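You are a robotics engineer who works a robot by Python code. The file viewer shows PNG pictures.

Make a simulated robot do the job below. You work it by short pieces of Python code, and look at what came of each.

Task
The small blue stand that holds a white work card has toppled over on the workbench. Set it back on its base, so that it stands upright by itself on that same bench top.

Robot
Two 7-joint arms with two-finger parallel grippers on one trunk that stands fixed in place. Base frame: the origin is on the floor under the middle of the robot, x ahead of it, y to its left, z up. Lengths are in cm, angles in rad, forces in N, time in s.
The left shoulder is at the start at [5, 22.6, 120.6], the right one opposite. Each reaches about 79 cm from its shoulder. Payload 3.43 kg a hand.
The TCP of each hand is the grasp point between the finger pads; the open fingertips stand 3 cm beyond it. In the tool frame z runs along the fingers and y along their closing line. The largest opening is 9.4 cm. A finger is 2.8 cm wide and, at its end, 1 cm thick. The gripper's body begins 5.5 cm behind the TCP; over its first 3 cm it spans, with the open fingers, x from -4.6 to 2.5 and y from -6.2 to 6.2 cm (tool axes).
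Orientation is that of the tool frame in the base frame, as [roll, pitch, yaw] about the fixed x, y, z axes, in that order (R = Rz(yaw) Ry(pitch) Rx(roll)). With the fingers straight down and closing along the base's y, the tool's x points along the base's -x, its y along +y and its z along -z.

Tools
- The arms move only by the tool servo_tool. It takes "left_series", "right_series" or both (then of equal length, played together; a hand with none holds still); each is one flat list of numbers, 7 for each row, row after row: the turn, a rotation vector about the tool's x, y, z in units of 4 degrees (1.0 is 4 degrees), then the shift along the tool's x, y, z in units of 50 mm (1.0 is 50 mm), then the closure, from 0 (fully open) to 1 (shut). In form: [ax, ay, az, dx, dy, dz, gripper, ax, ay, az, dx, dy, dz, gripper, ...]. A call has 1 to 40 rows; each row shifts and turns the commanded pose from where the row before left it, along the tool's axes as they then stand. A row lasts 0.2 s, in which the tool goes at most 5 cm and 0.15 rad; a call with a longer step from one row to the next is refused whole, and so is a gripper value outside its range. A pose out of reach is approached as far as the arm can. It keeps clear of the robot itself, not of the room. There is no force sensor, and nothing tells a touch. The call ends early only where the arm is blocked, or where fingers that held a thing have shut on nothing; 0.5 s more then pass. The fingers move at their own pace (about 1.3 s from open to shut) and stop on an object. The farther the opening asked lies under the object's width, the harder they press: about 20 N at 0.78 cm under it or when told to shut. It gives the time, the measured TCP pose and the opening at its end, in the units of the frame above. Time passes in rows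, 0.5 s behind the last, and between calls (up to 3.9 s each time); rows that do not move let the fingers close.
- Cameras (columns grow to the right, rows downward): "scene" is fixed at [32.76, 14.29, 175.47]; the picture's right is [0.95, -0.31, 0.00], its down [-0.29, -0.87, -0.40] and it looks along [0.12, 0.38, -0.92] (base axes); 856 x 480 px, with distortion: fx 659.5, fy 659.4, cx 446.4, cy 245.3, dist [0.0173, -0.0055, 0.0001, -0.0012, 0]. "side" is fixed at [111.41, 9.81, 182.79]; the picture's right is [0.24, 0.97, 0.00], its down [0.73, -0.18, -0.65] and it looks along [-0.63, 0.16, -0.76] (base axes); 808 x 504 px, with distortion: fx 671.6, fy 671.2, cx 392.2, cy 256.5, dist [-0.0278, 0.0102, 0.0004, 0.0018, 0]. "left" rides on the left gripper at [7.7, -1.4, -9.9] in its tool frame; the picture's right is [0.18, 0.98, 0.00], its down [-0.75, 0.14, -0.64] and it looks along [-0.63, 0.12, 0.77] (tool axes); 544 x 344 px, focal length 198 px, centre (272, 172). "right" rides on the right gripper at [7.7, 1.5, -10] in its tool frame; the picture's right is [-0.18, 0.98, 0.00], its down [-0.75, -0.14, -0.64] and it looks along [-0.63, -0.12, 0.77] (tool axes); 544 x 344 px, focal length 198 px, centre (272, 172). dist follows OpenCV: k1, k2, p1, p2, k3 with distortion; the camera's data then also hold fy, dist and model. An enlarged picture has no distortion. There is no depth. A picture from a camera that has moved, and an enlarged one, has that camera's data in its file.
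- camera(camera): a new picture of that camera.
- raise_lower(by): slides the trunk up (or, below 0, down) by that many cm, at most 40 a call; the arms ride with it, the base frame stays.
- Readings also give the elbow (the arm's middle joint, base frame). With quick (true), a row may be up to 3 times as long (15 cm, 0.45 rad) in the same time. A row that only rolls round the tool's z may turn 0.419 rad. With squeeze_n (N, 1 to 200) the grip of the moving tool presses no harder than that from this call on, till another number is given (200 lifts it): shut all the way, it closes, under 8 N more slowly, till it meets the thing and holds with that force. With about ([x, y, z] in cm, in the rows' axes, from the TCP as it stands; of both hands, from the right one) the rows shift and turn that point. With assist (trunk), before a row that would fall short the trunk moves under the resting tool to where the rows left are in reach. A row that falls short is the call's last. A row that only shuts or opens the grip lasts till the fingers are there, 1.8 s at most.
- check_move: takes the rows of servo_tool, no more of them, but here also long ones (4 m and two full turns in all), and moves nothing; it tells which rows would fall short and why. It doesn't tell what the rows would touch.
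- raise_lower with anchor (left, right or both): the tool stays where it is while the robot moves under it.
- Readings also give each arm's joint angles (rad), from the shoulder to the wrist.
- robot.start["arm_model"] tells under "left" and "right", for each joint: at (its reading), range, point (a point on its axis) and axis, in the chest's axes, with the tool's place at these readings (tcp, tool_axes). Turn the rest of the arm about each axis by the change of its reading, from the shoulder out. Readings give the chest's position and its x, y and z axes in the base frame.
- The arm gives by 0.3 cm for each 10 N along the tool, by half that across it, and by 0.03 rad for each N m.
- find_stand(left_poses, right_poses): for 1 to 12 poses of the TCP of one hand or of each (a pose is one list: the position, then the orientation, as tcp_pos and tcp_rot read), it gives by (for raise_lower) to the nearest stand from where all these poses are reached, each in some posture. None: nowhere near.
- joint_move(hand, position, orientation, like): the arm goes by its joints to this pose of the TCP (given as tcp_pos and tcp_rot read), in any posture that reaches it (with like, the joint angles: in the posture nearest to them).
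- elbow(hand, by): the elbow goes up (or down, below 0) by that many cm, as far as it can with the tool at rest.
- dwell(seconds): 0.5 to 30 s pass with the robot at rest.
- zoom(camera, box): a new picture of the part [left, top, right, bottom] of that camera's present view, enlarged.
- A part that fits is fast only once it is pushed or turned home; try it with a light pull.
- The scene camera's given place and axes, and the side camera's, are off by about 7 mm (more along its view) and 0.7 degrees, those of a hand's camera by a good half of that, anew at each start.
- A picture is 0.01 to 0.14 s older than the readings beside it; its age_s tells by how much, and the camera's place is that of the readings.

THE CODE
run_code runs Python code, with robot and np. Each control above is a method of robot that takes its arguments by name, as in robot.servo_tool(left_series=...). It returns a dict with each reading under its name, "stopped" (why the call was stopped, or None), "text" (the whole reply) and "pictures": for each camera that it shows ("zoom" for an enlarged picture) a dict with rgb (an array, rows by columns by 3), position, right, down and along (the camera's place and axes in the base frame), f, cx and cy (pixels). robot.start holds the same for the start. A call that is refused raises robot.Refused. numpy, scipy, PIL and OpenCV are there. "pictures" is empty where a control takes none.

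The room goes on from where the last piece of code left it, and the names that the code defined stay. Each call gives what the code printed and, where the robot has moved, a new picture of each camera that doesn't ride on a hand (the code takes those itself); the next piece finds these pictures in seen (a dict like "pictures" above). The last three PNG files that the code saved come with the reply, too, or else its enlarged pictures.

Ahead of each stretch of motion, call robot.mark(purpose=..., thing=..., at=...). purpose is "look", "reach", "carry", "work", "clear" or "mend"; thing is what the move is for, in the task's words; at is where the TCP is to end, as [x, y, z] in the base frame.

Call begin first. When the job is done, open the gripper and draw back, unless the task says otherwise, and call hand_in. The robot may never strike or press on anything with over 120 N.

Request:
begin()

```text
The code runs in /workdir/runs/start0.
time_s: 0.0
left_tcp_pos: [31.27, 33.62, 114.86]
left_tcp_rot: [3.141, -0.001, 3.141]
left_width: 9.4
left_joint angles: [-0.042, 1.936, 0.351, 2.173, -1.1, 1.602, -2.461]
left_elbow: [7.3, 50.88, 132.11]
right_tcp_pos: [34.4, 3.84, 117.7]
right_tcp_rot: [3.141, 0.001, -3.141]
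right_width: 9.39
right_joint angles: [1.943, 0.154, -1.435, 1.691, -1.178, 1.707, -1.552]
right_elbow: [33.21, -25.08, 131.77]
trunk travel left (down, up): [-23.4, 3.3]
chest position: [0.03, 0.0, 120.63]
chest axes: [[1.0, 0.0004, 0.0], [-0.0004, 1.0, 0.0], [0.0, 0.0, 1.0]]
at 0 s; pictures: scene, side
```

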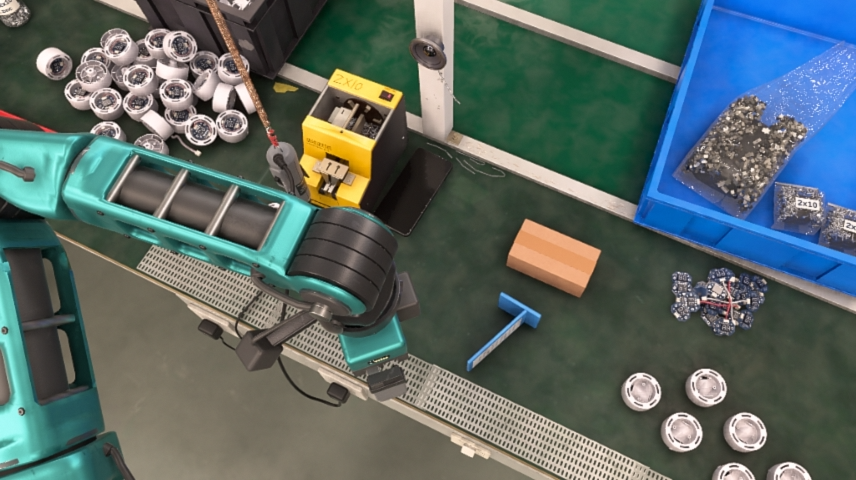

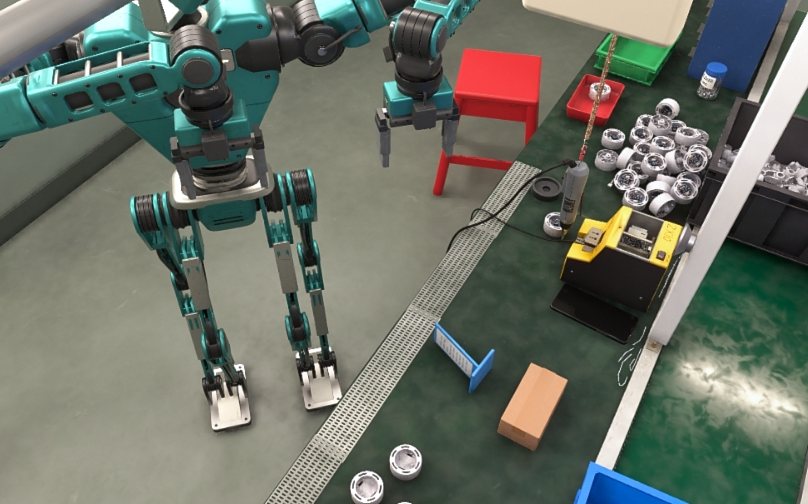

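```python
print(robot.start.keys())
print(robot.start['arm_model'])
for k,v in robot.start['pictures'].items():
    print(k,{a:b for a,b in v.items() if a!='rgb'})
z1=robot.zoom(camera='scene',box=[440,275,570,385])
z2=robot.zoom(camera='side',box=[405,305,525,405])
for z in (z1,z2):
    p=z['pictures']['zoom']; print(p['rgb'].shape,{a:b for a,b in p.items() if a!='rgb'})
```

```text
dict_keys(['stopped', 'text', 'time_s', 'left_tcp_pos', 'left_tcp_rot', 'left_width', 'left_joint angles', 'left_elbow', 'right_tcp_pos', 'right_tcp_rot', 'right_width', 'right_joint angles', 'right_elbow', 'trunk travel left (down, up)', 'chest position', 'chest axes', 'pictures', 'arm_model'])
{'left': {'at': [-0.04136, 1.93505, 0.35029, 2.17224, -1.10043, 1.60151, -2.46004], 'range': [[-1.15192, 2.96706], [-0.40143, 2.56563], [-2.56563, 2.56563], [0.03491, 2.51327], [-2.86234, 2.86234], [-2.00713, 2.00713], [-3.00197, 3.00197]], 'point': [[5.0, 16.12, 0.0], [5.0, 22.56, 0.0], [5.13, 31.08, 3.24], [7.35, 50.7, 11.38], [15.76, 46.18, 12.57], [31.28, 33.6, 13.19], [31.28, 33.6, 7.69]], 'axis': [[0.0, -1.0, 0.0], [0.9991, 0.0, -0.0413], [-0.0147, -0.9344, -0.356], [0.3066, 0.3347, -0.8911], [-0.7764, 0.6295, -0.0307], [0.6298, 0.7768, -0.0002], [0.0001, 0.0002, 1.0]], 'slides': [False, False, False, False, False, False, False], 'tcp': [31.28, 33.59, -5.81], 'tool_axes': [[-1.0, -0.0002, 0.0001], [-0.0002, 1.0, -0.0002], [-0.0001, -0.0002, -1.0]]}, 'right': {'at': [1.9429, 0.15341, -1.43484, 1.69122, -1.17862, 1.70763, -1.55212], 'range': [[-1.15192, 2.96706], [-0.40143, 2.56563], [-2.56563, 2.56563], [0.03491, 2.51327], [-2.86234, 2.86234], [-2.00713, 2.00713], [-3.00197, 3.00197]], 'point': [[5.0, -16.12, 0.0], [5.0, -22.56, 0.0], [13.39, -23.96, 3.27], [33.15, -25.25, 11.28], [34.82, -16.0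, 13.32], [34.43, 3.8, 16.06], [34.43, 3.8, 10.56]], 'axis': [[0.0, -1.0, 0.0], [0.3635, 0.0, -0.9316], [0.9206, -0.1529, 0.3592], [-0.3795, -0.134, 0.9154], [-0.0194, 0.9904, 0.1369], [-0.9998, -0.0197, 0.0003], [-0.0003, 0.0005, -1.0]], 'slides': [False, False, False, False, False, False, False], 'tcp': [34.43, 3.81, -2.94], 'tool_axes': [[-1.0, -0.001, 0.0003], [-0.001, 1.0, 0.0005], [-0.0003, 0.0005, -1.0]]}}
scene {'position': array([ 32.76,  14.29, 175.47]), 'right': array([ 0.9494, -0.3139,  0.    ]), 'down': array([-0.2883, -0.8721, -0.3954]), 'along': array([ 0.1241,  0.3754, -0.9185]), 'f': 659.5, 'cx': 446.4, 'cy': 245.3, 'fy': 659.4, 'dist': array([ 0.0173, -0.0055,  0.0001, -0.0012,  0.    ]), 'model': 'radial', 'age_s': 0.121}
right {'position': array([ 26.61,   5.4 , 127.52]), 'right': array([0.1837, 0.983 , 0.0011]), 'down': array([ 0.7538, -0.1416,  0.6417]), 'along': array([ 0.6309, -0.1171, -0.7669]), 'f': 198.3, 'cx': 272.0, 'cy': 172.0, 'age_s': 0.117}
left {'position': array([ 23.62,  32.19, 124.86]), 'right': array([-1.854e-01,  9.827e-01,  9.000e-04]), 'down': array([0.7535, 0.1416, 0.6421]), 'along': array([ 0.6308,  0.1197, -0.7667]), 'f': 198.3, 'cx': 272.0, 'cy': 172.0, 'age_s': 0.099}
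side {'position': array([111.41,   9.81, 182.79]), 'right': array([0.2426, 0.9701, 0.    ]), 'down': array([ 0.7336, -0.1834, -0.6544]), 'along': array([-0.6349,  0.1587, -0.7561]), 'f': 671.6, 'cx': 392.2, 'cy': 256.5, 'fy': 671.2, 'dist': array([-0.0278,  0.0102,  0.0004,  0.0018,  0.    ]), 'model': 'radial', 'age_s': 0.123}
(479, 856, 3) {'position': array([ 32.76,  14.29, 175.47]), 'right': array([ 0.9494, -0.3139,  0.    ]), 'down': array([-0.2883, -0.8721, -0.3954]), 'along': array([ 0.1241,  0.3754, -0.9185]), 'f': 2874.4, 'cx': 172.5, 'cy': -129.5, 'age_s': 0.121}
(507, 808, 3) {'position': array([111.41,   9.81, 182.79]), 'right': array([0.2426, 0.9701, 0.    ]), 'down': array([ 0.7336, -0.1834, -0.6544]), 'along': array([-0.6349,  0.1587, -0.7561]), 'f': 3393.8, 'cx': 35.7, 'cy': -245.4, 'age_s': 0.123}
at 0 s; pictures: 002_zoom.png, 003_zoom.png
```

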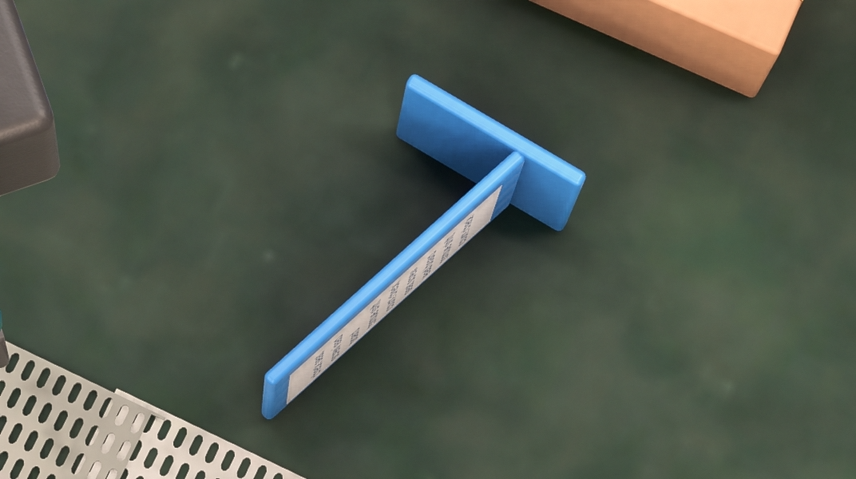

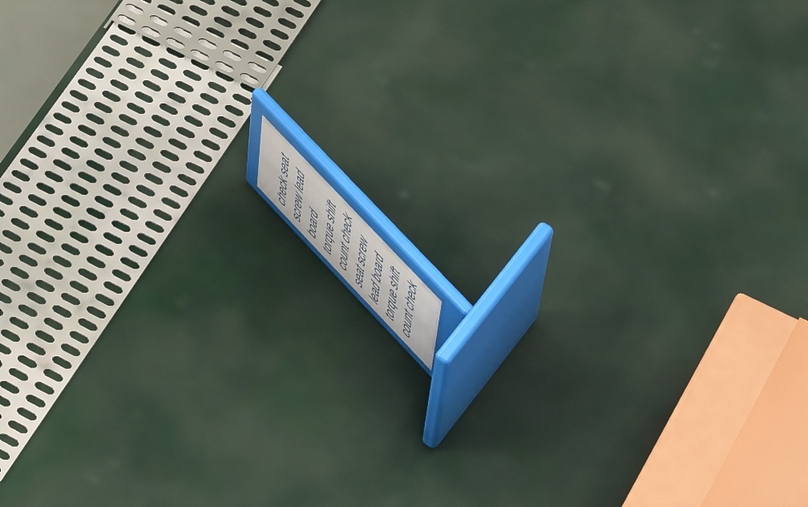

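```python
from PIL import Image
import cv2
Z1=z1['pictures']['zoom'];Z2=z2['pictures']['zoom']
def ray(p,uv):
    u,v=uv
    if 'dist' in p:
        K=np.array([[p['f'],0,p['cx']],[0,p.get('fy',p['f']),p['cy']],[0,0,1]])
        x,y=cv2.undistortPoints(np.array([[[u,v]]],float),K,np.array(p['dist']))[0,0]
    else:
        x,y=(u-p['cx'])/p['f'],(v-p['cy'])/p['f']
    d=np.array(p['right'])*x+np.array(p['down'])*y+np.array(p['along'])
    return np.array(p['position'],float),d/np.linalg.norm(d)
def tri(*obs):
    A=np.zeros((3,3));b=np.zeros(3);rs=[ray(*o) for o in obs]
    for o,d in rs:
        M=np.eye(3)-np.outer(d,d);A+=M;b+=M@o
    X=np.linalg.solve(A,b)
    return X,[float(np.linalg.norm(np.cross(X-o,d))) for o,d in rs]
def onz(p,uv,z):
    o,d=ray(p,uv);return o+d*(z-o[2])/d[2]
def proj(p,X):
    X=np.array(X,float)-p['position']
    x,y,z=X@p['right'],X@p['down'],X@p['along']
    x,y=x/z,y/z
    if 'dist' in p:
        k1,k2,p1,p2,k3=p['dist'];r=x*x+y*y;s=1+k1*r+k2*r*r
        x,y=x*s+2*p1*x*y+p2*(r+2*x*x),y*s+p1*(r+2*y*y)+2*p2*x*y
    return np.array([p['cx']+p['f']*x,p['cy']+p.get('fy',p['f'])*y]).T
np.set_printoptions(precision=2,suppress=True)
pts={'panel top upper':((271,375),(258,92)),'panel top lower':((269,417),(250,181)),
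'base front upper':((581,176),(443,357)),'base front lower':((561,229),(430,444)),
'base back upper':((414,78),(545,227)),'junction':((518,155),(472,311))}
for k,(a,b) in pts.items():
    print(k,*tri((Z1,a),(Z2,b)))
print('grate corner',tri((Z1,(117,389)),(Z2,(282,66))))
for c in ('left','right'):
    p=robot.camera(camera=c)['pictures'][c]
    Image.fromarray(p['rgb']).resize((1088,688),Image.LANCZOS).save(c+'.png')
```

```text
panel top upper [43.03 35.06 79.93] [0.29901928361853114, 0.2990192836185405]
panel top lower [43.1  34.95 74.16] [0.3628684518018957, 0.362868451801909]
base front upper [55.45 38.14 80.12] [0.21112161903495913, 0.21112161903494714]
base front lower [55.47 38.11 74.08] [0.3226434758213692, 0.32264347582138314]
base back upper [51.23 43.37 80.02] [0.23960904623028506, 0.23960904623030635]
junction [53.75 39.73 79.75] [0.3045103890700371, 0.3045103890700465]
grate corner (array([38.28, 37.63, 74.21]), [0.40404017304724604, 0.4040401730472488])
at 0 s; pictures: left.png, right.png
```

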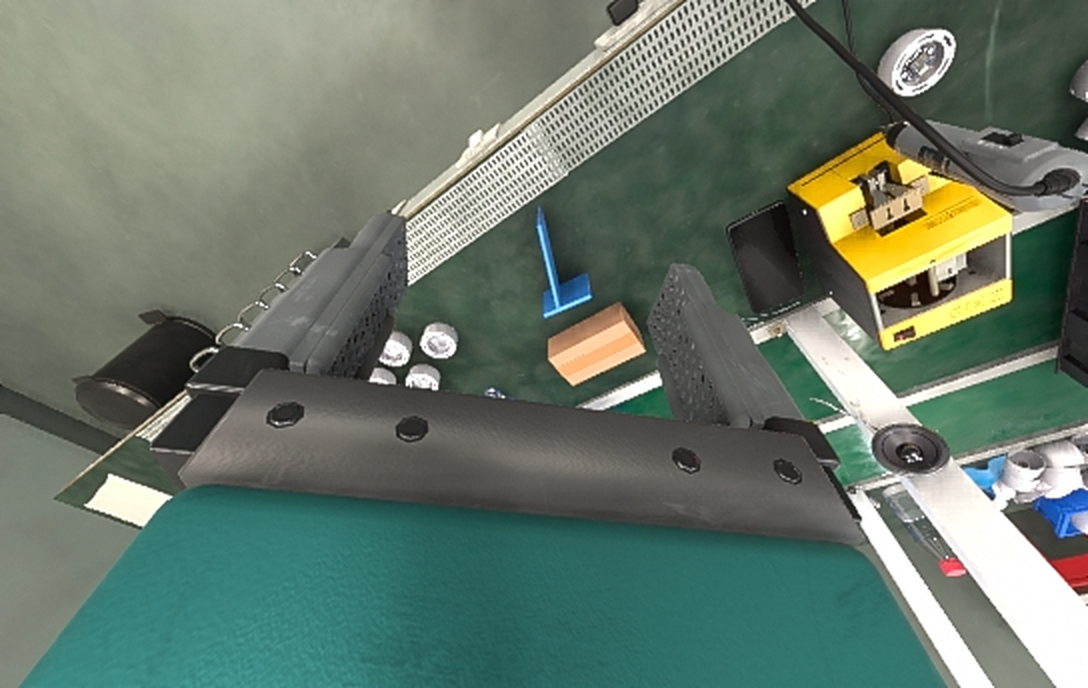

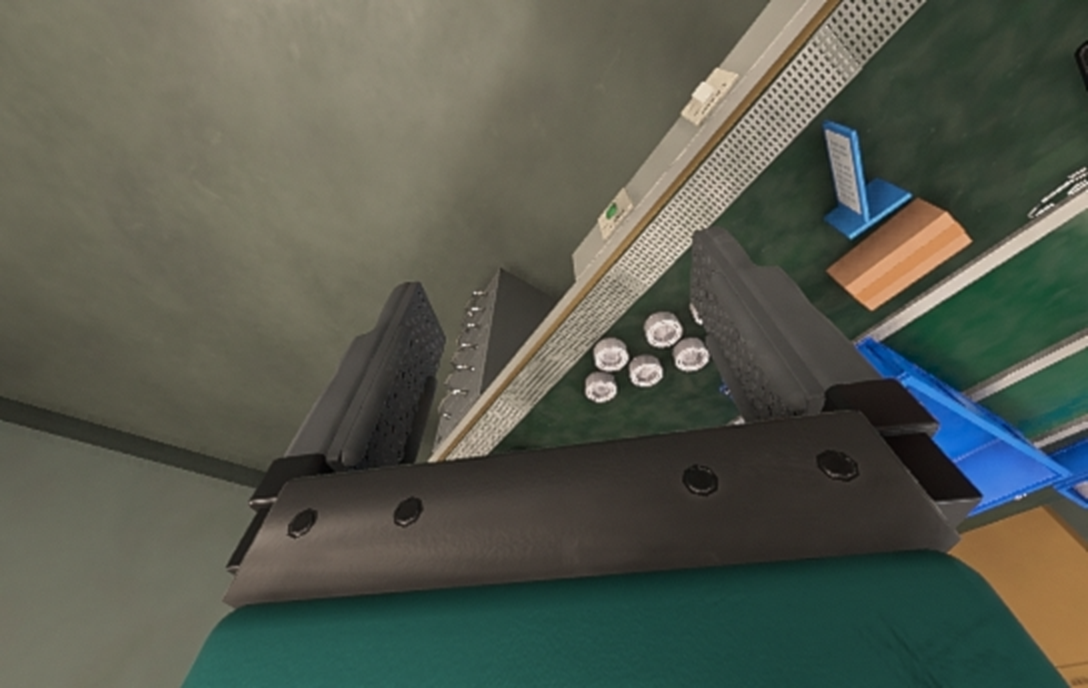

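```python
ZL=robot.zoom(camera='left',box=[235,95,335,170])['pictures']['zoom']
ZR=robot.zoom(camera='right',box=[385,52,485,127])['pictures']['zoom']
ZS=robot.zoom(camera='side',box=[400,0,808,400])['pictures']['zoom']
for p in (ZL,ZR,ZS): print(p['rgb'].shape,{a:b for a,b in p.items() if a!='rgb'})
```

```text
(344, 544, 3) {'position': array([ 23.62,  32.19, 124.86]), 'right': array([-0.19,  0.98,  0.  ]), 'down': array([0.75, 0.14, 0.64]), 'along': array([ 0.63,  0.12, -0.77]), 'f': 909.5, 'cx': 212.4, 'cy': 353.2, 'age_s': 0.099}
(344, 544, 3) {'position': array([ 26.61,   5.4 , 127.52]), 'right': array([0.18, 0.98, 0.  ]), 'down': array([ 0.75, -0.14,  0.64]), 'along': array([ 0.63, -0.12, -0.77]), 'f': 909.5, 'cx': -475.6, 'cy': 550.4, 'age_s': 0.117}
(507, 808, 3) {'position': array([111.41,   9.81, 182.79]), 'right': array([0.24, 0.97, 0.  ]), 'down': array([ 0.73, -0.18, -0.65]), 'along': array([-0.63,  0.16, -0.76]), 'f': 842.1, 'cx': 279.9, 'cy': 325.2, 'age_s': 0.123}
at 0 s; pictures: 006_zoom.png, 007_zoom.png, 008_zoom.png
```

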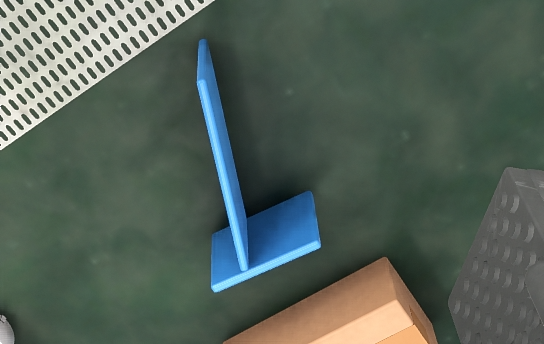

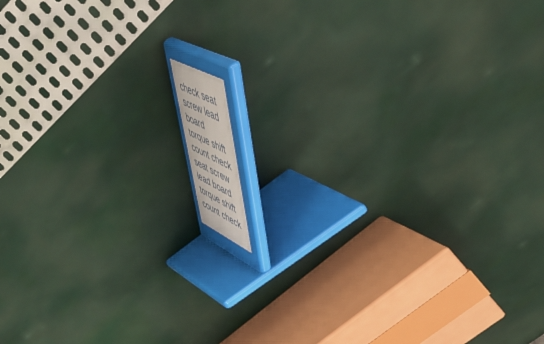

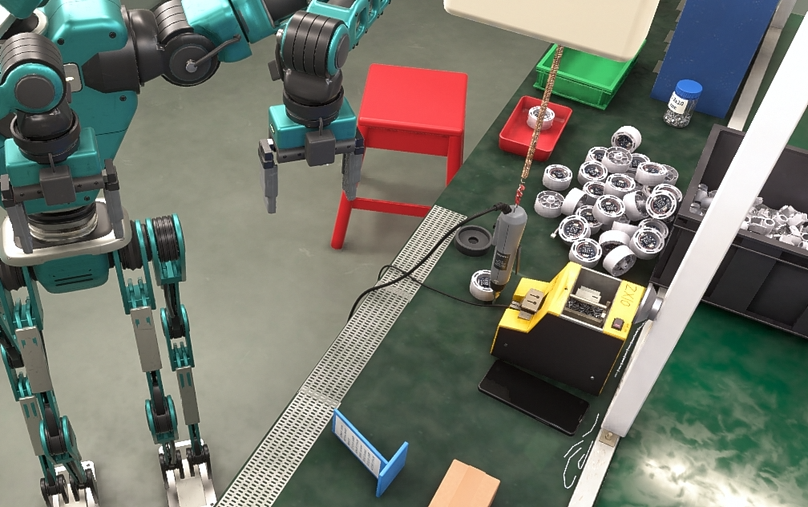

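```python
from scipy.spatial.transform import Rotation as Rot
from scipy.optimize import least_squares
from scipy.spatial import ConvexHull
import itertools
def bluemask(p):
    a=p['rgb'].astype(float)
    m=((a[...,2]-a[...,0]>35)&(a[...,2]-a[...,1]>12)).astype(np.uint8)
    m=cv2.morphologyEx(m,cv2.MORPH_CLOSE,np.ones((3,3),np.uint8))
    return m
def contour(p,fill=None):
    m=bluemask(p)
    if fill is not None: cv2.fillPoly(m,[np.array(fill,np.int32)],1)
    cs,_=cv2.findContours(m,cv2.RETR_EXTERNAL,cv2.CHAIN_APPROX_NONE)
    return max(cs,key=cv2.contourArea)[:,0,:].astype(float)
# stand frame: origin centre of the base's underside, x front (card side), z up
dirs=np.array([d for d in itertools.product((0,1),repeat=3) if any(d)],float);dirs/=np.linalg.norm(dirs,axis=1)[:,None]
def rbox(h,r=0.18):
    out=[]
    for s in itertools.product((-1,1),repeat=3):
        s=np.array(s);out.append(s*(np.array(h)-r)+r*dirs*s)
    return np.vstack(out)
def parts(sh):
    D,W,T,w,t,L,x0,lean=sh
    B=rbox([D/2,W/2,T/2])+[0,0,T/2]
    P=Rot.from_rotvec([0,-lean,0]).apply(rbox([t/2,w/2,L/2+0.1])+[0,0,L/2-0.1])+[x0,0,T]
    return B,P
def sdist(poly,q):
    h=ConvexHull(poly);return (q@h.equations[:,:2].T+h.equations[:,2]).max(1)
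def pert(p,d):
    R=Rot.from_rotvec(d[3:]);q=dict(p);q['position']=p['position']+d[:3]
    for k in('right','down','along'):q[k]=R.apply(np.array(p[k]))
    return q
f0=np.array([0.628,-0.778,0]);f0/=np.linalg.norm(f0);u0=np.array([f0[1],-f0[0],0])
R0=np.c_[f0,np.cross(u0,f0),u0]
views=[Z1,Z2,ZL,ZR]
cons=[contour(Z1,[(289,374),(502,186),(491,219),(286,404)])[::4],contour(Z2)[::4],contour(ZL)[::2],contour(ZR)[::2]]
sig=[(0.5,0.008),(0.5,0.008),(0.28,0.0045),(0.28,0.0045)]
def res(x):
    R=Rot.from_rotvec(x[3:6]).as_matrix()@R0;ps=[q@R.T+x[:3] for q in parts(x[6:14])]
    out=[]
    for i,(v,c) in enumerate(zip(views,cons)):
        d=x[14+6*i:20+6*i];vv=pert(v,d)
        out.append((np.minimum(*[sdist(proj(vv,q),c) for q in ps])+0.5)/2.0)
        out.append(d[:3]/sig[i][0]);out.append(d[3:]/sig[i][1])
    return np.concatenate(out)
x0=np.r_[53.6,41,77,0,0,0,7,6.2,.7,6,.6,11.8,1.7,0.27,np.zeros(24)]
s=least_squares(res,x0,loss='soft_l1',x_scale=np.r_[1,1,1,.02,.02,.02,[.3]*7,.02,[1,1,1,.01,.01,.01]*4])
X=s.x;np.set_printoptions(precision=3,suppress=True)
Rs=Rot.from_rotvec(X[3:6]).as_matrix()@R0;Ps=X[:3];shape=X[6:14]
print(Ps,'\n',Rs,'\n',shape,np.degrees(shape[-1]),'\n',X[14:].reshape(4,6),s.cost)
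ps=[q@Rs.T+Ps for q in parts(shape)]
print('min z',[q[:,2].min() for q in ps],'max',[q[:,2].max() for q in ps])
ims=[]
for i,(v,c) in enumerate(zip(views,cons)):
    im=v['rgb'].copy();vv=pert(v,X[14+6*i:20+6*i])
    for q in ps:
        uv=proj(vv,q);cv2.polylines(im,[np.round(uv[ConvexHull(uv).vertices]).astype(np.int32)],True,(255,0,0),1)
    for a in c: im[int(a[1]),int(a[0])]=(255,255,0)
    ims.append(cv2.resize(im,(800,500)))
Image.fromarray(np.vstack([np.hstack(ims[:2]),np.hstack(ims[2:])])).save('fit.png')
SC=robot.start['pictures']['scene'];SD=robot.start['pictures']['side'];LC=robot.start['pictures']['left']
for k,(a,b) in {'box c1':((526,219),(567,379)),'box c2':((508,254),(531,363)),'box c3':((585,287),(500,419)),'box c4':((601,250),(537,440)),'driver top':((274,146),(580,163)),'feeder top a':((402,91),(668,268)),'feeder top b':((336,69),(682,228)),'feeder front':((360,203),(567,257))}.items():
    print(k,*tri((SC,a),(SD,b)))
print('post foot',onz(SC,(440,140),75),'phone',onz(SC,(408,236),74.5),onz(SC,(452,162),74.5))
print('grate inner',onz(SC,(466,378),74.2),onz(SC,(665,477),74.2))
```

```text
[52.838 41.007 78.548] 
 [[ 0.629 -0.004 -0.778]
 [-0.778 -0.01  -0.628]
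 [-0.005  1.    -0.009]] 
 [ 6.994  6.007  0.649  5.908  0.537 11.778  1.143  0.278] 15.936229196067435 
 [[-0.239  0.611  0.699  0.001  0.005 -0.008]
 [-0.615  0.108  0.019  0.004  0.004  0.008]
 [ 0.008  0.101  0.003 -0.003 -0.002  0.002]
 [ 0.237 -0.553 -0.156  0.003  0.003 -0.003]] 23.203939034381158
min z [np.float64(75.52411383624043), np.float64(75.49373130604998)] max [np.float64(81.56601277433309), np.float64(81.49095234876715)]
box c1 [59.549 54.366 78.931] [0.2426889091660765, 0.2426889091660709]
box c2 [54.703 49.599 78.578] [0.20188722661945882, 0.20188722661948158]
box c3 [63.988 40.365 79.019] [0.07536324585628003, 0.07536324585629882]
box c4 [68.942 45.261 78.701] [0.07436923915658575, 0.07436923915659176]
driver top [25.454 68.139 97.286] [0.2532594513576353, 0.2532594513576264]
feeder top a [46.419 78.661 87.232] [0.19849144253822024, 0.19849144253821352]
feeder top b [37.417 86.868 86.604] [0.2938229285788205, 0.2938229285788063]
feeder front [34.706 64.679 81.023] [0.3846275178114478, 0.38462751781146143]
post foot [51.663 75.09  75.   ] phone [40.823 59.191 74.5  ] [52.359 70.424 74.5  ]
grate inner [42.335 33.638 74.2  ] [65.059 11.04  74.2  ]
at 0 s; pictures: fit.png
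```

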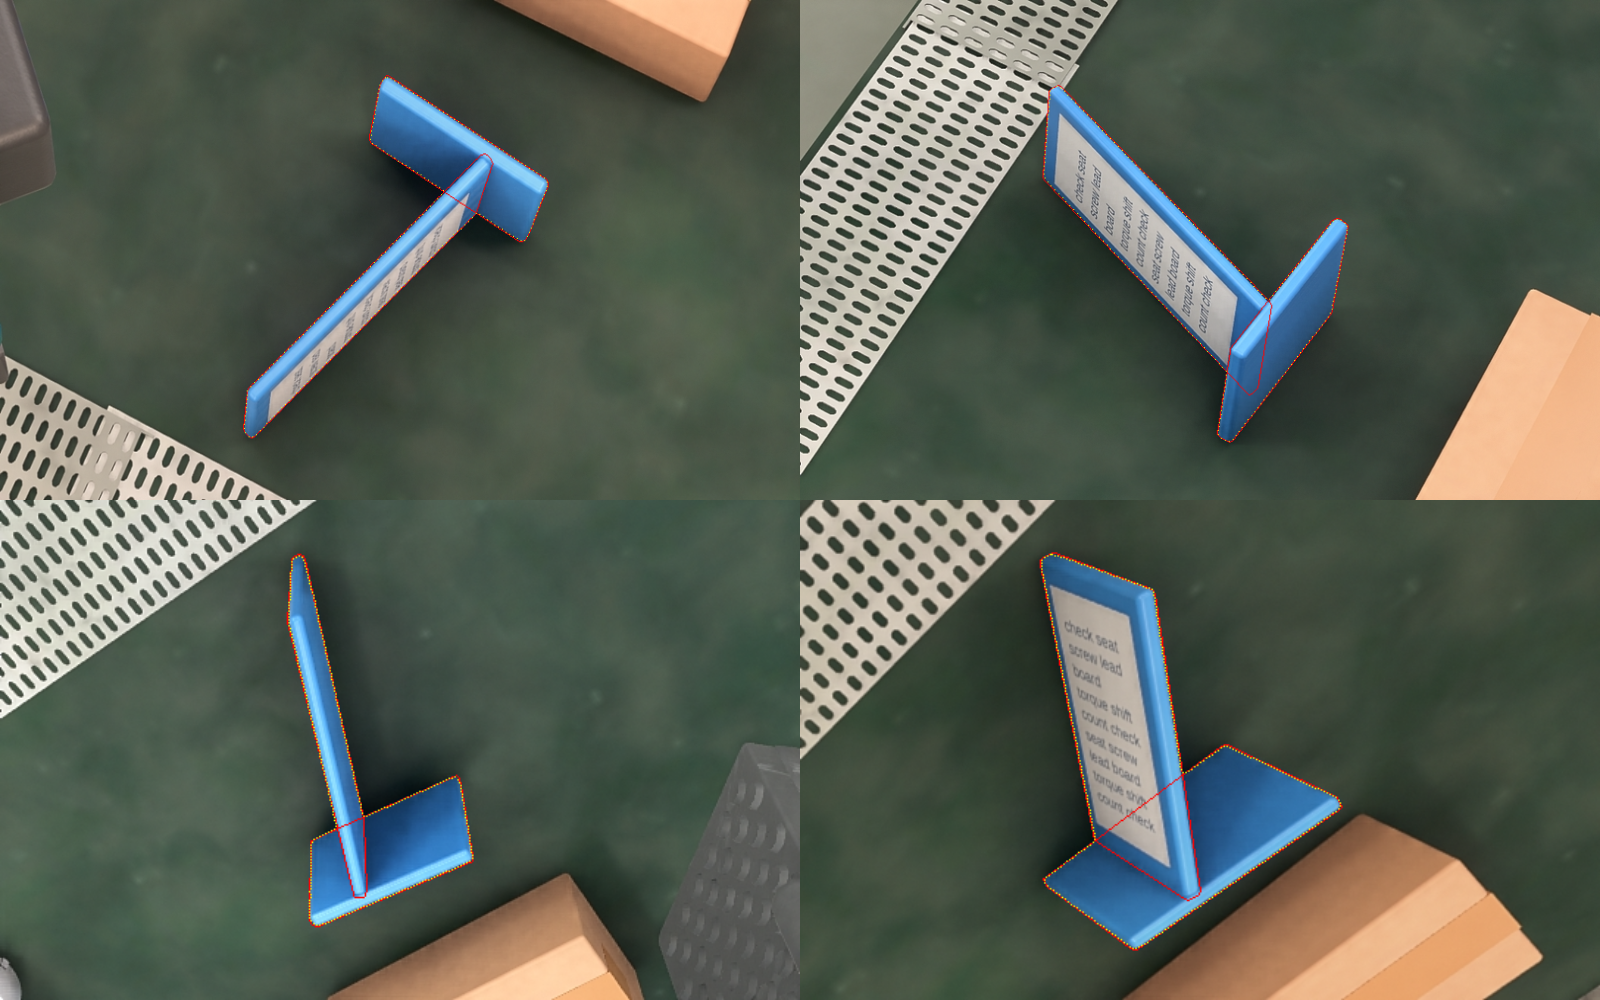

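```python
from scipy.spatial.transform import Slerp
def pose(r): return np.array(r['left_tcp_pos'],float),Rot.from_euler('xyz',r['left_tcp_rot']).as_matrix()
def rows(p,R,way):
    out=[]
    for q,Q,g in way:
        out+=list(Rot.from_matrix(R.T@Q).as_rotvec()/np.radians(4))+list(R.T@(q-p)/5)+[g]
        p,R=q,Q
    return [float(a) for a in out]
def slerp(A,B,t): return A@Rot.from_rotvec(t*Rot.from_matrix(A.T@B).as_rotvec()).as_matrix()
def ease(t): t=np.clip(t,0,1);return 0.5-0.5*np.cos(np.pi*t)
def bez(P,t):
    P=[np.array(a,float) for a in P]
    while len(P)>1:P=[a*(1-t)+b*t for a,b in zip(P,P[1:])]
    return P[0]
def grasp_in_stand(sh,s=7.8,up=1.2,tilt=np.radians(45)):
    D,W,T,w,t,L,x0,lean=sh
    a=np.array([-np.sin(lean),0,np.cos(lean)]);y=np.array([0,1.,0])
    p=np.array([x0,0,T])+s*a+up*y
    z=-a*np.sin(tilt)-y*np.cos(tilt);x=a*np.cos(tilt)-y*np.sin(tilt)
    return p,np.c_[x,np.cross(z,x),z]
def level(R):
    f=R[:,0].copy();f[2]=0;f/=np.linalg.norm(f);u=np.array([f[1],-f[0],0]);return np.c_[f,np.cross(u,f),u]
gp,gR=grasp_in_stand(shape)
Rl=level(Rs);Pg=Ps+Rl@gp;Rg=Rl@gR
Ppre=Pg-9*Rg[:,2]
print(Pg,Ppre,Rot.from_matrix(Rg).as_euler('xyz'),'\n',Rg)
p0,Rt0=pose(robot.start)
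for phi in (0,15,30,45):
    Rf=Rot.from_euler('z',phi,degrees=True).as_matrix();Pf=np.array([48,41,75.])
    Pp=Pf+Rf@gp;Rp=Rf@gR
    way=[(Ppre,Rg,.4),(Pg,Rg,.4),(Pg+[0,0,5],Rg,.4),((Pg+Pp)/2+[0,0,8],slerp(Rg,Rp,.5),.4),(Pp+[0,0,4],Rp,.4),(Pp,Rp,.4),(Pp-10*Rp[:,2],Rp,.4)]
    r=robot.check_move(left_series=rows(p0,Rt0,way))
    print(phi,Pp,np.degrees(Rot.from_matrix(Rg.T@Rp).magnitude()),'wrist',Pp-19*Rp[:,2],r['text'])
print('cable end',onz(SD,(448,252),74.5))
```

```text
[45.872 36.662 79.748] [40.014 34.175 86.112] [ 3.142  0.785 -2.74 ] 
 [[-0.651 -0.391  0.651]
 [-0.276  0.92   0.276]
 [-0.707  0.    -0.707]]
0 [47.001 42.2   83.15 ] 100.70428665302138 wrist [43.312 55.635 96.068] left hand would fall short: row 1, 2, 3, 4, 5, 6, 7 (row 1: joint 1, 5 at its end (1 is at the shoulder); short by 3.4 cm and 0.105 rad; another posture of the arm reaches the last pose; with assist the robot looks for a place from which the rows are in reach)
15 [46.724 41.901 83.15 ] 107.28363609535312 wrist [39.684 53.923 96.068] left hand would fall short: row 1, 2, 3, 4, 5, 6, 7 (row 1: joint 1, 5 at its end (1 is at the shoulder); short by 3.4 cm and 0.105 rad; another posture of the arm reaches the last pose; with assist the robot looks for a place from which the rows are in reach)
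30 [46.535 41.54  83.15 ] 114.97933649939957 wrist [36.623 51.33  96.068] left hand would fall short: row 1, 2, 3, 4, 5, 6 (row 1: joint 1, 5 at its end (1 is at the shoulder); short by 3.4 cm and 0.105 rad; another posture of the arm reaches the last pose; with assist the robot looks for a place from which the rows are in reach)
45 [46.445 41.142 83.15 ] 123.55768744065732 wrist [34.337 48.034 96.068] left hand would fall short: row 1, 2, 3, 4, 6 (row 1: joint 1, 5 at its end (1 is at the shoulder); short by 3.4 cm and 0.105 rad; another posture of the arm reaches the last pose; with assist the robot looks for a place from which the rows are in reach)
cable end [22.142 44.457 74.5  ]
at 0 s; pictures: scene, side
```

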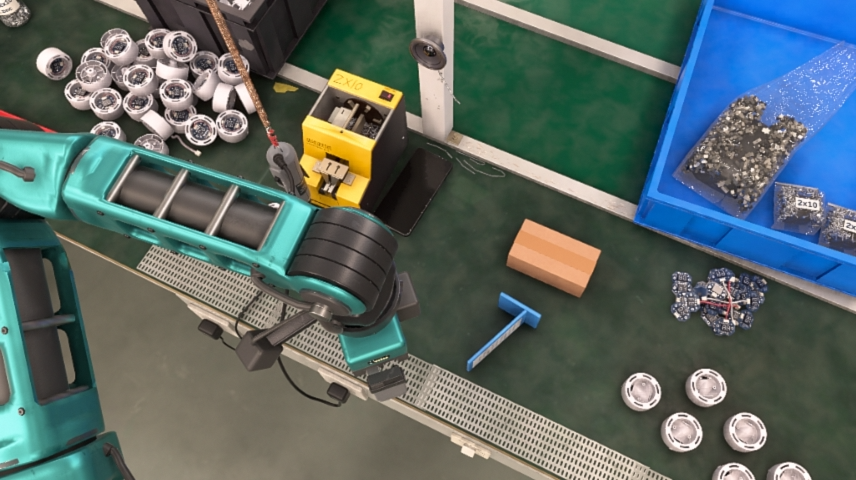

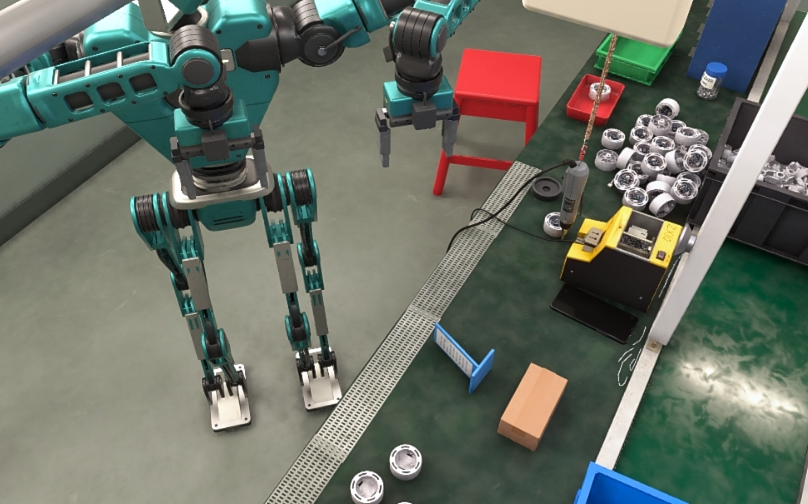

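```python
AM=robot.start['arm_model']['left'];CH=np.array(robot.start['chest position'])
Q0=np.array(AM['at']);LIM=np.array(AM['range']);AX=np.array(AM['axis']);AX/=np.linalg.norm(AX,axis=1)[:,None];PT=np.array(AM['point'])
def rod(a,t):
    K=np.array([[0,-a[2],a[1]],[a[2],0,-a[0]],[-a[1],a[0],0]]);return np.eye(3)+np.sin(t)*K+(1-np.cos(t))*K@K
def fk(q,ch=CH,full=False):
    R=np.eye(3);t=np.zeros(3);pts=[];axs=[]
    for i in range(7):
        pts.append(R@PT[i]+t+ch);axs.append(R@AX[i])
        Ri=rod(AX[i],q[i]-Q0[i]);t=t+R@(PT[i]-Ri@PT[i]);R=R@Ri
    p=R@np.array(AM['tcp'])+t+ch;Rt=R@np.array(AM['tool_axes']).T
    return (p,Rt,np.array(pts),np.array(axs)) if full else (p,Rt)
def ik(p,R,q,ch=CH,n=80):
    q=np.array(q,float)
    for _ in range(n):
        a,B,pts,axs=fk(q,ch,True)
        e=np.r_[(p-a)/30,Rot.from_matrix(R@B.T).as_rotvec()]
        if np.linalg.norm(e)<1e-3:return q,True
        J=np.vstack([np.cross(axs,a-pts).T/30,axs.T])
        d=J.T@np.linalg.solve(J@J.T+1e-3*np.eye(6),e)
        q=np.clip(q+d/max(1,np.abs(d).max()/.4),LIM[:,0],LIM[:,1])
    return q,False
rng=np.random.default_rng(0)
def sols(p,R,ch=CH,n=120):
    o={}
    for _ in range(n):
        q,ok=ik(p,R,rng.uniform(LIM[:,0],LIM[:,1]),ch)
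        if ok:o[(q[5]>0,round(q[1]/.25),q[2]>0)]=q
    for k in sorted(o):print('  ',np.round(o[k],2),'elbow',np.round(fk(o[k],ch,True)[2][3],0))
print('pre');sols(Ppre,Rg);print('grasp');sols(Pg,Rg)
for phi in (0,40):
    Rf=Rot.from_euler('z',phi,degrees=True).as_matrix();print('place',phi);sols(Pf+Rf@gp,Rf@gR)
```

```text
pre
   [-0.06 -0.4   0.52  2.17 -0.12 -1.13 -0.29] elbow [ 5. 12. 92.]
   [-0.1  -0.34  0.46  2.17 -0.11 -1.14 -0.21] elbow [ 4. 13. 92.]
   [-0.23  0.03  0.21  2.17 -0.09 -1.18  0.23] elbow [-0. 24. 91.]
   [-0.26  0.23  0.11  2.17 -0.07 -1.2   0.45] elbow [-1. 30. 92.]
   [-0.26  0.6  -0.11  2.17 -0.03 -1.21  0.87] elbow [ 0. 40. 96.]
   [-0.11  0.98 -0.44  2.17  0.02 -1.21  1.29] elbow [  5.  47. 103.]
   [ 1.43  1.18 -2.27  2.17  0.1  -1.17  2.06] elbow [ 18.  50. 118.]
grasp
   [ 1.43 -0.4   2.42  1.79  0.   -0.83 -2.08] elbow [ 33.  12. 115.]
   [ 0.03 -0.21  0.49  1.79 -0.1  -0.94 -0.15] elbow [ 8. 17. 91.]
   [-0.04 -0.04  0.32  1.79 -0.09 -0.96  0.09] elbow [ 6. 22. 90.]
   [-0.1   0.3   0.04  1.79 -0.06 -0.98  0.52] elbow [ 4. 32. 92.]
   [-0.07  0.61 -0.24  1.79 -0.02 -1.    0.91] elbow [ 5. 40. 95.]
   [ 0.08  0.87 -0.57  1.79  0.02 -1.    1.24] elbow [  8.  45. 100.]
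   [ 0.99  1.09 -1.81  1.79  0.08 -0.97  1.92] elbow [ 18.  49. 112.]
place 0
   [ 1.03  0.22  1.64  0.84 -0.61 -1.91  0.32] elbow [ 30.  31. 106.]
   [ 1.43  0.44  2.57  0.84 -1.69 -1.5   0.14] elbow [ 32.  37. 115.]
   [ 0.49  0.75 -0.12  0.84  1.54 -1.57  0.99] elbow [ 17.  43. 102.]
   [ 0.56  0.89 -0.53  0.84  1.89 -1.42  0.97] elbow [ 17.  46. 105.]
   [ 0.91  0.23  1.38  0.84  2.86  1.97 -2.69] elbow [ 28.  31. 103.]
   [ 0.51  0.56  0.31  0.84 -2.05  1.76 -2.2 ] elbow [19. 39. 99.]
   [ 0.5   0.79 -0.22  0.84 -1.52  1.53 -2.15] elbow [ 17.  44. 102.]
   [ 0.87  1.03 -1.31  0.84 -0.7   1.22 -2.31] elbow [ 19.  48. 110.]
place 40
   [ 0.46 -0.    1.03  1.47  0.44 -1.72  1.24] elbow [19. 24. 94.]
   [ 1.62  0.3   2.57  1.47 -1.15 -1.24  0.1 ] elbow [ 34.  33. 120.]
   [ 0.04  0.51  0.36  1.47  1.16 -1.23  1.7 ] elbow [ 8. 38. 94.]
   [ 0.03  1.09 -0.34  1.47  1.8  -0.63  1.78] elbow [  7.  49. 106.]
   [ 0.29  1.26 -0.8   1.47  2.14 -0.44  1.62] elbow [  9.  51. 111.]
   [ 0.98 -0.11  1.7   1.47  2.86  1.76 -2.46] elbow [ 30.  21. 104.]
   [ 0.19  0.24  0.64  1.47 -2.28  1.49 -1.6 ] elbow [12. 31. 92.]
   [ 0.06  0.44  0.42  1.47 -2.05  1.29 -1.47] elbow [ 9. 36. 94.]
   [ 0.03  1.1  -0.35  1.47 -1.33  0.62 -1.37] elbow [  7.  49. 106.]
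   [ 1.6   1.21 -2.53  1.47  0.55  0.33 -2.66] elbow [ 17.  51. 119.]
at 0 s; pictures: none, as the robot has not moved
```

```python
for dz in (10,14,18,22):
  for phi in (10,25,40):
    Rf=Rot.from_euler('z',phi,degrees=True).as_matrix();Pf=np.array([48,41,75.])
    Pp=Pf+Rf@gp;Rp=Rf@gR
    way=[(Ppre,Rg,.4),(Pg,Rg,.4),(Pg+[0,0,5],Rg,.4),((Pg+Pp)/2+[0,0,8],slerp(Rg,Rp,.5),.4),(Pp+[0,0,4],Rp,.4),(Pp,Rp,.4),(Pp-10*Rp[:,2],Rp,.4)]
    way=[(a+[0,0,dz],b,c) for a,b,c in way]
    r=robot.check_move(left_series=rows(p0,Rt0,way))
    print(dz,phi,r['text'])
    if phi==25:
        q=Q0.copy();pp,RR=p0,Rt0
        for a,b,c in way:
            for t in np.linspace(0.05,1,20): q,ok=ik(pp+(a-pp)*t,slerp(RR,b,t),q)
            pp,RR=a,b;print('    ',ok,np.round(q,2),np.round(fk(q,CH,True)[2][3]-[0,0,dz]))
print({k:v for k,v in r.items() if k!='pictures'})
```

```text
10 10 every row is in reach
10 25 every row is in reach
     True [-0.94  1.97  0.36  2.38 -2.76  1.16 -1.13] [ 16.  50. 116.]
     True [-1.15  2.24  0.33  2.05 -2.85  0.93 -0.86] [ 23.  46. 117.]
     True [-0.93  2.22  0.25  2.14 -2.72  0.91 -0.97] [ 21.  47. 120.]
     True [-0.54  2.04  0.1   1.9  -1.42  0.54 -1.51] [ 14.  50. 122.]
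     True [-0.92  1.75  0.46  1.56 -0.5   0.7  -1.8 ] [ 11.  52. 113.]
     True [-1.14  1.8   0.54  1.5  -0.32  0.64 -1.99] [ 13.  52. 112.]
     True [-0.78  1.44  0.63  1.55 -0.88  1.04 -1.63] [  4.  53. 107.]
10 40 every row is in reach
14 10 every row is in reach
14 25 every row is in reach
     True [-0.72  1.93  0.31  2.43 -2.61  1.17 -1.26] [ 14.  51. 114.]
     True [-1.06  2.09  0.41  2.12 -2.73  0.97 -1.11] [ 20.  48. 113.]
     True [-0.84  2.05  0.37  2.19 -2.57  0.99 -1.26] [ 17.  49. 115.]
     True [-0.58  1.8   0.44  1.91 -1.54  0.89 -1.52] [ 11.  52. 112.]
     True [-0.8   1.68  0.52  1.6  -0.7   0.81 -1.59] [  9.  53. 108.]
     True [-0.97  1.73  0.52  1.56 -0.54  0.71 -1.77] [ 11.  52. 109.]
     True [-0.71  1.41  0.73  1.57 -0.97  1.15 -1.52] [  4.  53. 103.]
14 40 every row is in reach
18 10 every row is in reach
18 25 every row is in reach
     True [-0.51  1.91  0.27  2.46 -2.44  1.2  -1.38] [ 12.  51. 111.]
     True [-0.88  2.06  0.37  2.18 -2.6   0.98 -1.23] [ 18.  49. 111.]
     True [-0.67  2.03  0.34  2.22 -2.42  1.01 -1.39] [ 15.  50. 112.]
     True [-0.47  1.81  0.44  1.9  -1.47  0.99 -1.54] [ 10.  52. 109.]
     True [-0.62  1.65  0.48  1.62 -0.8   0.91 -1.47] [  8.  53. 104.]
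     True [-0.75  1.69  0.45  1.6  -0.68  0.8  -1.61] [  9.  53. 105.]
     True [-0.55  1.39  0.72  1.58 -1.04  1.27 -1.41] [ 4. 53. 98.]
18 40 every row is in reach
22 10 every row is in reach
22 25 every row is in reach
     True [-0.32  1.9   0.25  2.47 -2.26  1.23 -1.49] [ 10.  51. 108.]
     True [-0.71  2.03  0.34  2.21 -2.46  1.   -1.35] [ 16.  49. 108.]
     True [-0.51  2.02  0.32  2.23 -2.27  1.03 -1.51] [ 13.  50. 110.]
     True [-0.38  1.84  0.46  1.88 -1.39  1.08 -1.56] [ 10.  52. 106.]
     True [-0.49  1.65  0.48  1.62 -0.85  1.01 -1.37] [  8.  53. 101.]
     True [-0.59  1.66  0.44  1.62 -0.79  0.9  -1.47] [  8.  53. 100.]
     True [-0.41  1.41  0.71  1.57 -1.06  1.37 -1.33] [ 5. 53. 95.]
22 40 every row is in reach
{'stopped': None, 'text': 'every row is in reach', 'every row is in reach': ''}
at 0 s; pictures: scene, side
```

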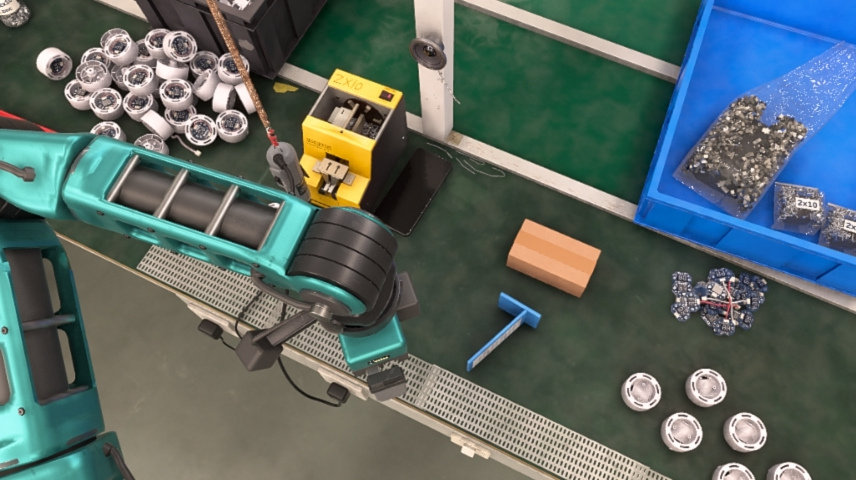

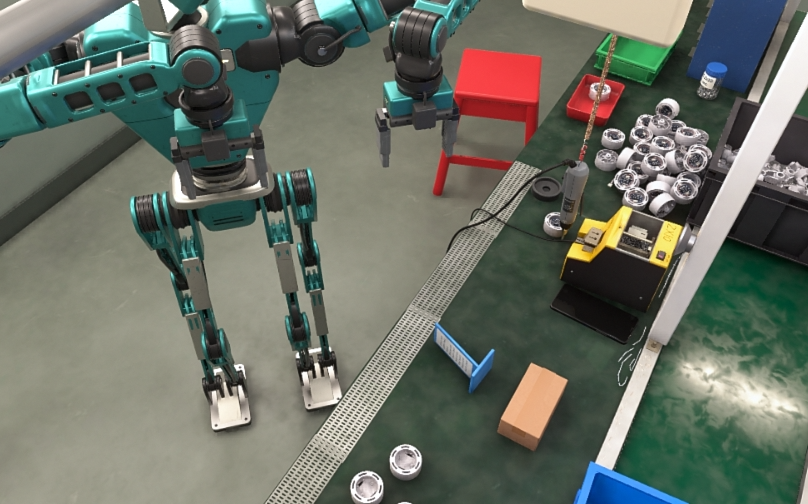

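```python
robot.mark(purpose='reach',thing='blue card stand',at=[float(a) for a in Pg])
r=robot.raise_lower(by=-17);print(r['text'])
L1=robot.camera(camera='left')['pictures']['left']
def zbox(p,pts,m=12):
    uv=proj(p,pts);a=uv.min(0)-m;b=uv.max(0)+m;h,w=p['rgb'].shape[:2]
    return [int(max(0,a[0])),int(max(0,a[1])),int(min(w,b[0])),int(min(h,b[1]))]
ZL1=robot.zoom(camera='left',box=zbox(L1,np.vstack(ps)))['pictures']['zoom']
RC1=robot.camera(camera='right')['pictures']['right']
ZR1=robot.zoom(camera='right',box=zbox(RC1,np.vstack(ps)))['pictures']['zoom']
r1=r
```

```text
time_s: 2.7
left_tcp_pos: [31.29, 33.59, 97.97]
left_tcp_rot: [3.141, -0.001, 3.141]
left_width: 9.4
left_joint angles: [-0.04, 1.936, 0.351, 2.171, -1.1, 1.602, -2.459]
left_elbow: [7.34, 50.86, 115.29]
right_tcp_pos: [34.42, 3.78, 100.59]
right_tcp_rot: [3.141, 0.001, -3.141]
right_width: 9.39
right_joint angles: [1.944, 0.154, -1.436, 1.691, -1.176, 1.707, -1.553]
right_elbow: [33.07, -25.26, 114.85]
trunk travel left (down, up): [-6.4, 20.3]
chest position: [-0.1, 0.0, 103.66]
chest axes: [[1.0, 0.0, 0.0], [0.0, 1.0, 0.0], [0.0, 0.0, 1.0]]
at 3 s; pictures: scene, side, 029_zoom.png, 031_zoom.png
```

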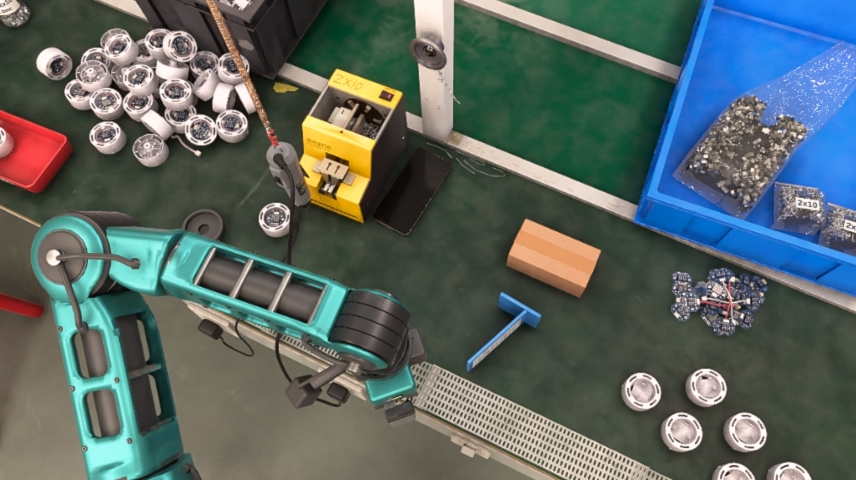

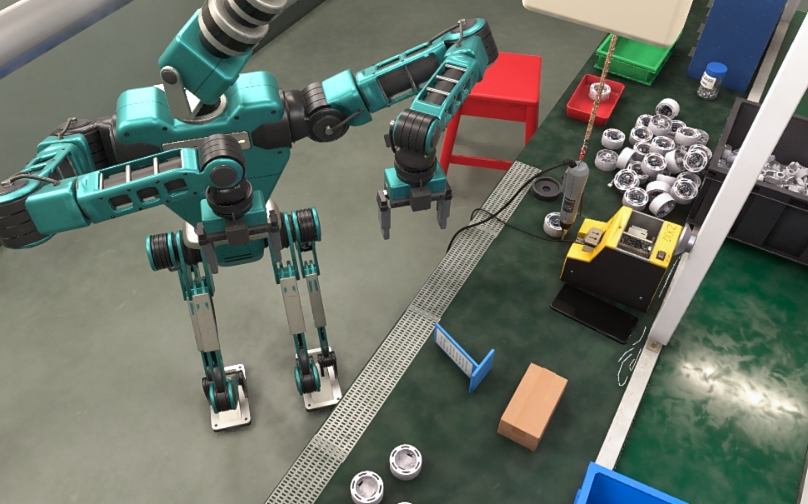

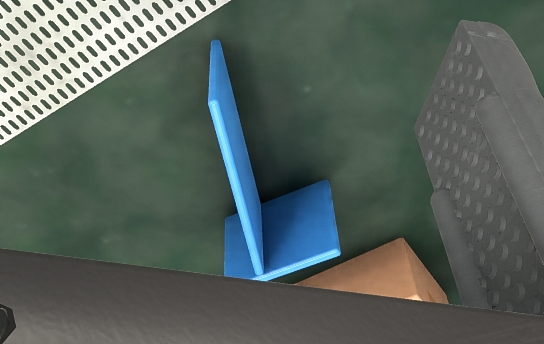

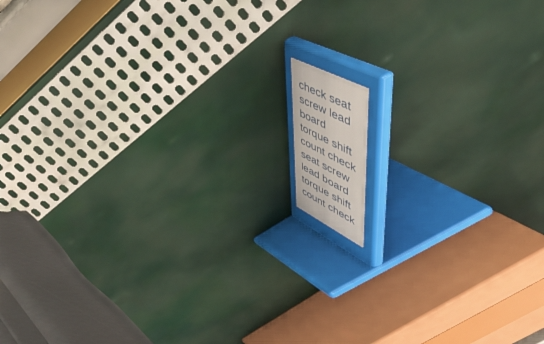

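```python
def pertc(p,d):
    C=np.c_[p['right'],p['down'],p['along']];return pert(p,np.r_[C@d[:3],C@d[3:]])
c5=contour(ZL1);c5=c5[~((c5[:,1]>273)&(c5[:,0]<275))]
OBS=[(Z1,cons[0],0),(Z2,cons[1],1),(ZL,cons[2],2),(ZR,cons[3],3),(ZL1,c5[::2],2),(ZR1,contour(ZR1)[::2],3)]
def res2(x,obs):
    R=Rot.from_rotvec(x[3:6]).as_matrix()@R0;pp=[q@R.T+x[:3] for q in parts(x[6:14])]
    out=[x[3:5]/0.004]
    for j,(v,c,i) in enumerate(obs):
        e=x[38+6*j:44+6*j];vv=pertc(v,x[14+6*i:20+6*i]+e)
        out+=[(np.minimum(*[sdist(proj(vv,q),c) for q in pp])+0.5)/2.0,e[:3]/0.03,e[3:]/0.0007]
    for i in range(4):
        d=x[14+6*i:20+6*i];out+=[d[:3]/sig[i][0],d[3:]/sig[i][1]]
    return np.concatenate(out)
def fit(X,obs):
    s=least_squares(res2,np.r_[X[:14],np.zeros(24+6*len(obs))],args=(obs,),loss='soft_l1',x_scale=np.r_[1,1,1,.02,.02,.02,[.3]*7,.02,[1,1,1,.01,.01,.01]*(4+len(obs))],max_nfev=60)
    X=s.x;sd=np.sqrt(np.diag(np.linalg.inv(s.jac.T@s.jac)))
    print(X[:6],sd[:6],'\n',X[6:14],np.degrees(X[13]),'\n',X[14:38].reshape(4,6),s.cost,'bench',X[2]-X[7]/2)
    return X
X=fit(X,OBS)
Rs=Rot.from_rotvec(X[3:6]).as_matrix()@R0;Ps=X[:3];shape=X[6:14]
gp,gR=grasp_in_stand(shape);Rl=level(Rs);Pg=Ps+Rl@gp;Rg=Rl@gR;Ppre=Pg-9.5*Rg[:,2]
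print(Pg,Ppre)
assert np.linalg.norm(Pg-[45.9,36.7,79.3])<1.5
p1,R1=pose(r1);N=10
way=[(bez([p1,Ppre-5*Rg[:,2],Ppre],ease(t)),slerp(R1,Rg,ease(t)),0.45*t) for t in np.arange(1,N+1)/N]
ser=rows(p1,R1,way);ck=robot.check_move(left_series=ser)['text'];print(ck)
assert 'every row' in ck
robot.mark(purpose='reach',thing='blue card stand',at=[float(a) for a in Pg])
r2=robot.servo_tool(left_series=ser);print(r2['text'])
L2=robot.camera(camera='left')['pictures']['left']
ps=[q@Rs.T+Ps for q in parts(shape)]
ZL2=robot.zoom(camera='left',box=zbox(L2,np.vstack(ps)))['pictures']['zoom']
def overlay(v,pp,i,name,k=2):
    im=cv2.resize(v['rgb'],None,fx=k,fy=k,interpolation=cv2.INTER_CUBIC);vv=pertc(v,X[14+6*i:20+6*i])
    for q in pp:
        uv=(proj(vv,q)+.5)*k-.5;cv2.polylines(im,[np.round(uv[ConvexHull(uv).vertices]).astype(np.int32)],True,(255,0,0),1)
    Image.fromarray(im).save(name)
overlay(L2,ps,2,'l2.png');overlay(ZL2,ps,2,'zl2.png')
```

```text
[53.069 41.23  77.471  0.006 -0.004  0.003] [0.281 0.356 0.285 0.003 0.003 0.004] 
 [ 7.106  6.066  0.674  5.905  0.572 11.947  1.16   0.28 ] 16.058193730876475 
 [[-0.625 -1.22  -0.865 -0.006  0.     0.009]
 [ 0.051 -0.107 -0.659  0.004 -0.003 -0.007]
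 [ 0.224 -0.093  0.083  0.002 -0.001 -0.005]
 [-0.752 -0.014  0.375  0.004 -0.002  0.002]] 42.16055624737221 bench 74.43783762505392
[46.096 36.857 78.671] [39.913 34.233 85.388]
every row is in reach
time_s: 5.1
left_tcp_pos: [39.89, 34.26, 85.35]
left_tcp_rot: [3.141, 0.788, -2.738]
left_width: 5.19
left_joint angles: [-0.599, 1.916, 0.271, 2.454, -2.524, 1.185, -1.319]
left_elbow: [12.61, 50.8, 111.34]
right_tcp_pos: [34.43, 3.77, 100.55]
right_tcp_rot: [3.141, 0.001, -3.141]
right_width: 9.39
right_joint angles: [1.944, 0.154, -1.436, 1.691, -1.178, 1.705, -1.553]
right_elbow: [33.07, -25.26, 114.85]
left joints allow a turn about the tool's z of: [2.269, -4.538]
trunk travel left (down, up): [-6.4, 20.3]
chest position: [-0.1, 0.0, 103.65]
chest axes: [[1.0, 0.0, 0.0], [0.0, 1.0, 0.0], [0.0, 0.0, 1.0]]
at 5 s; pictures: scene, side, l2.png, zl2.png
```

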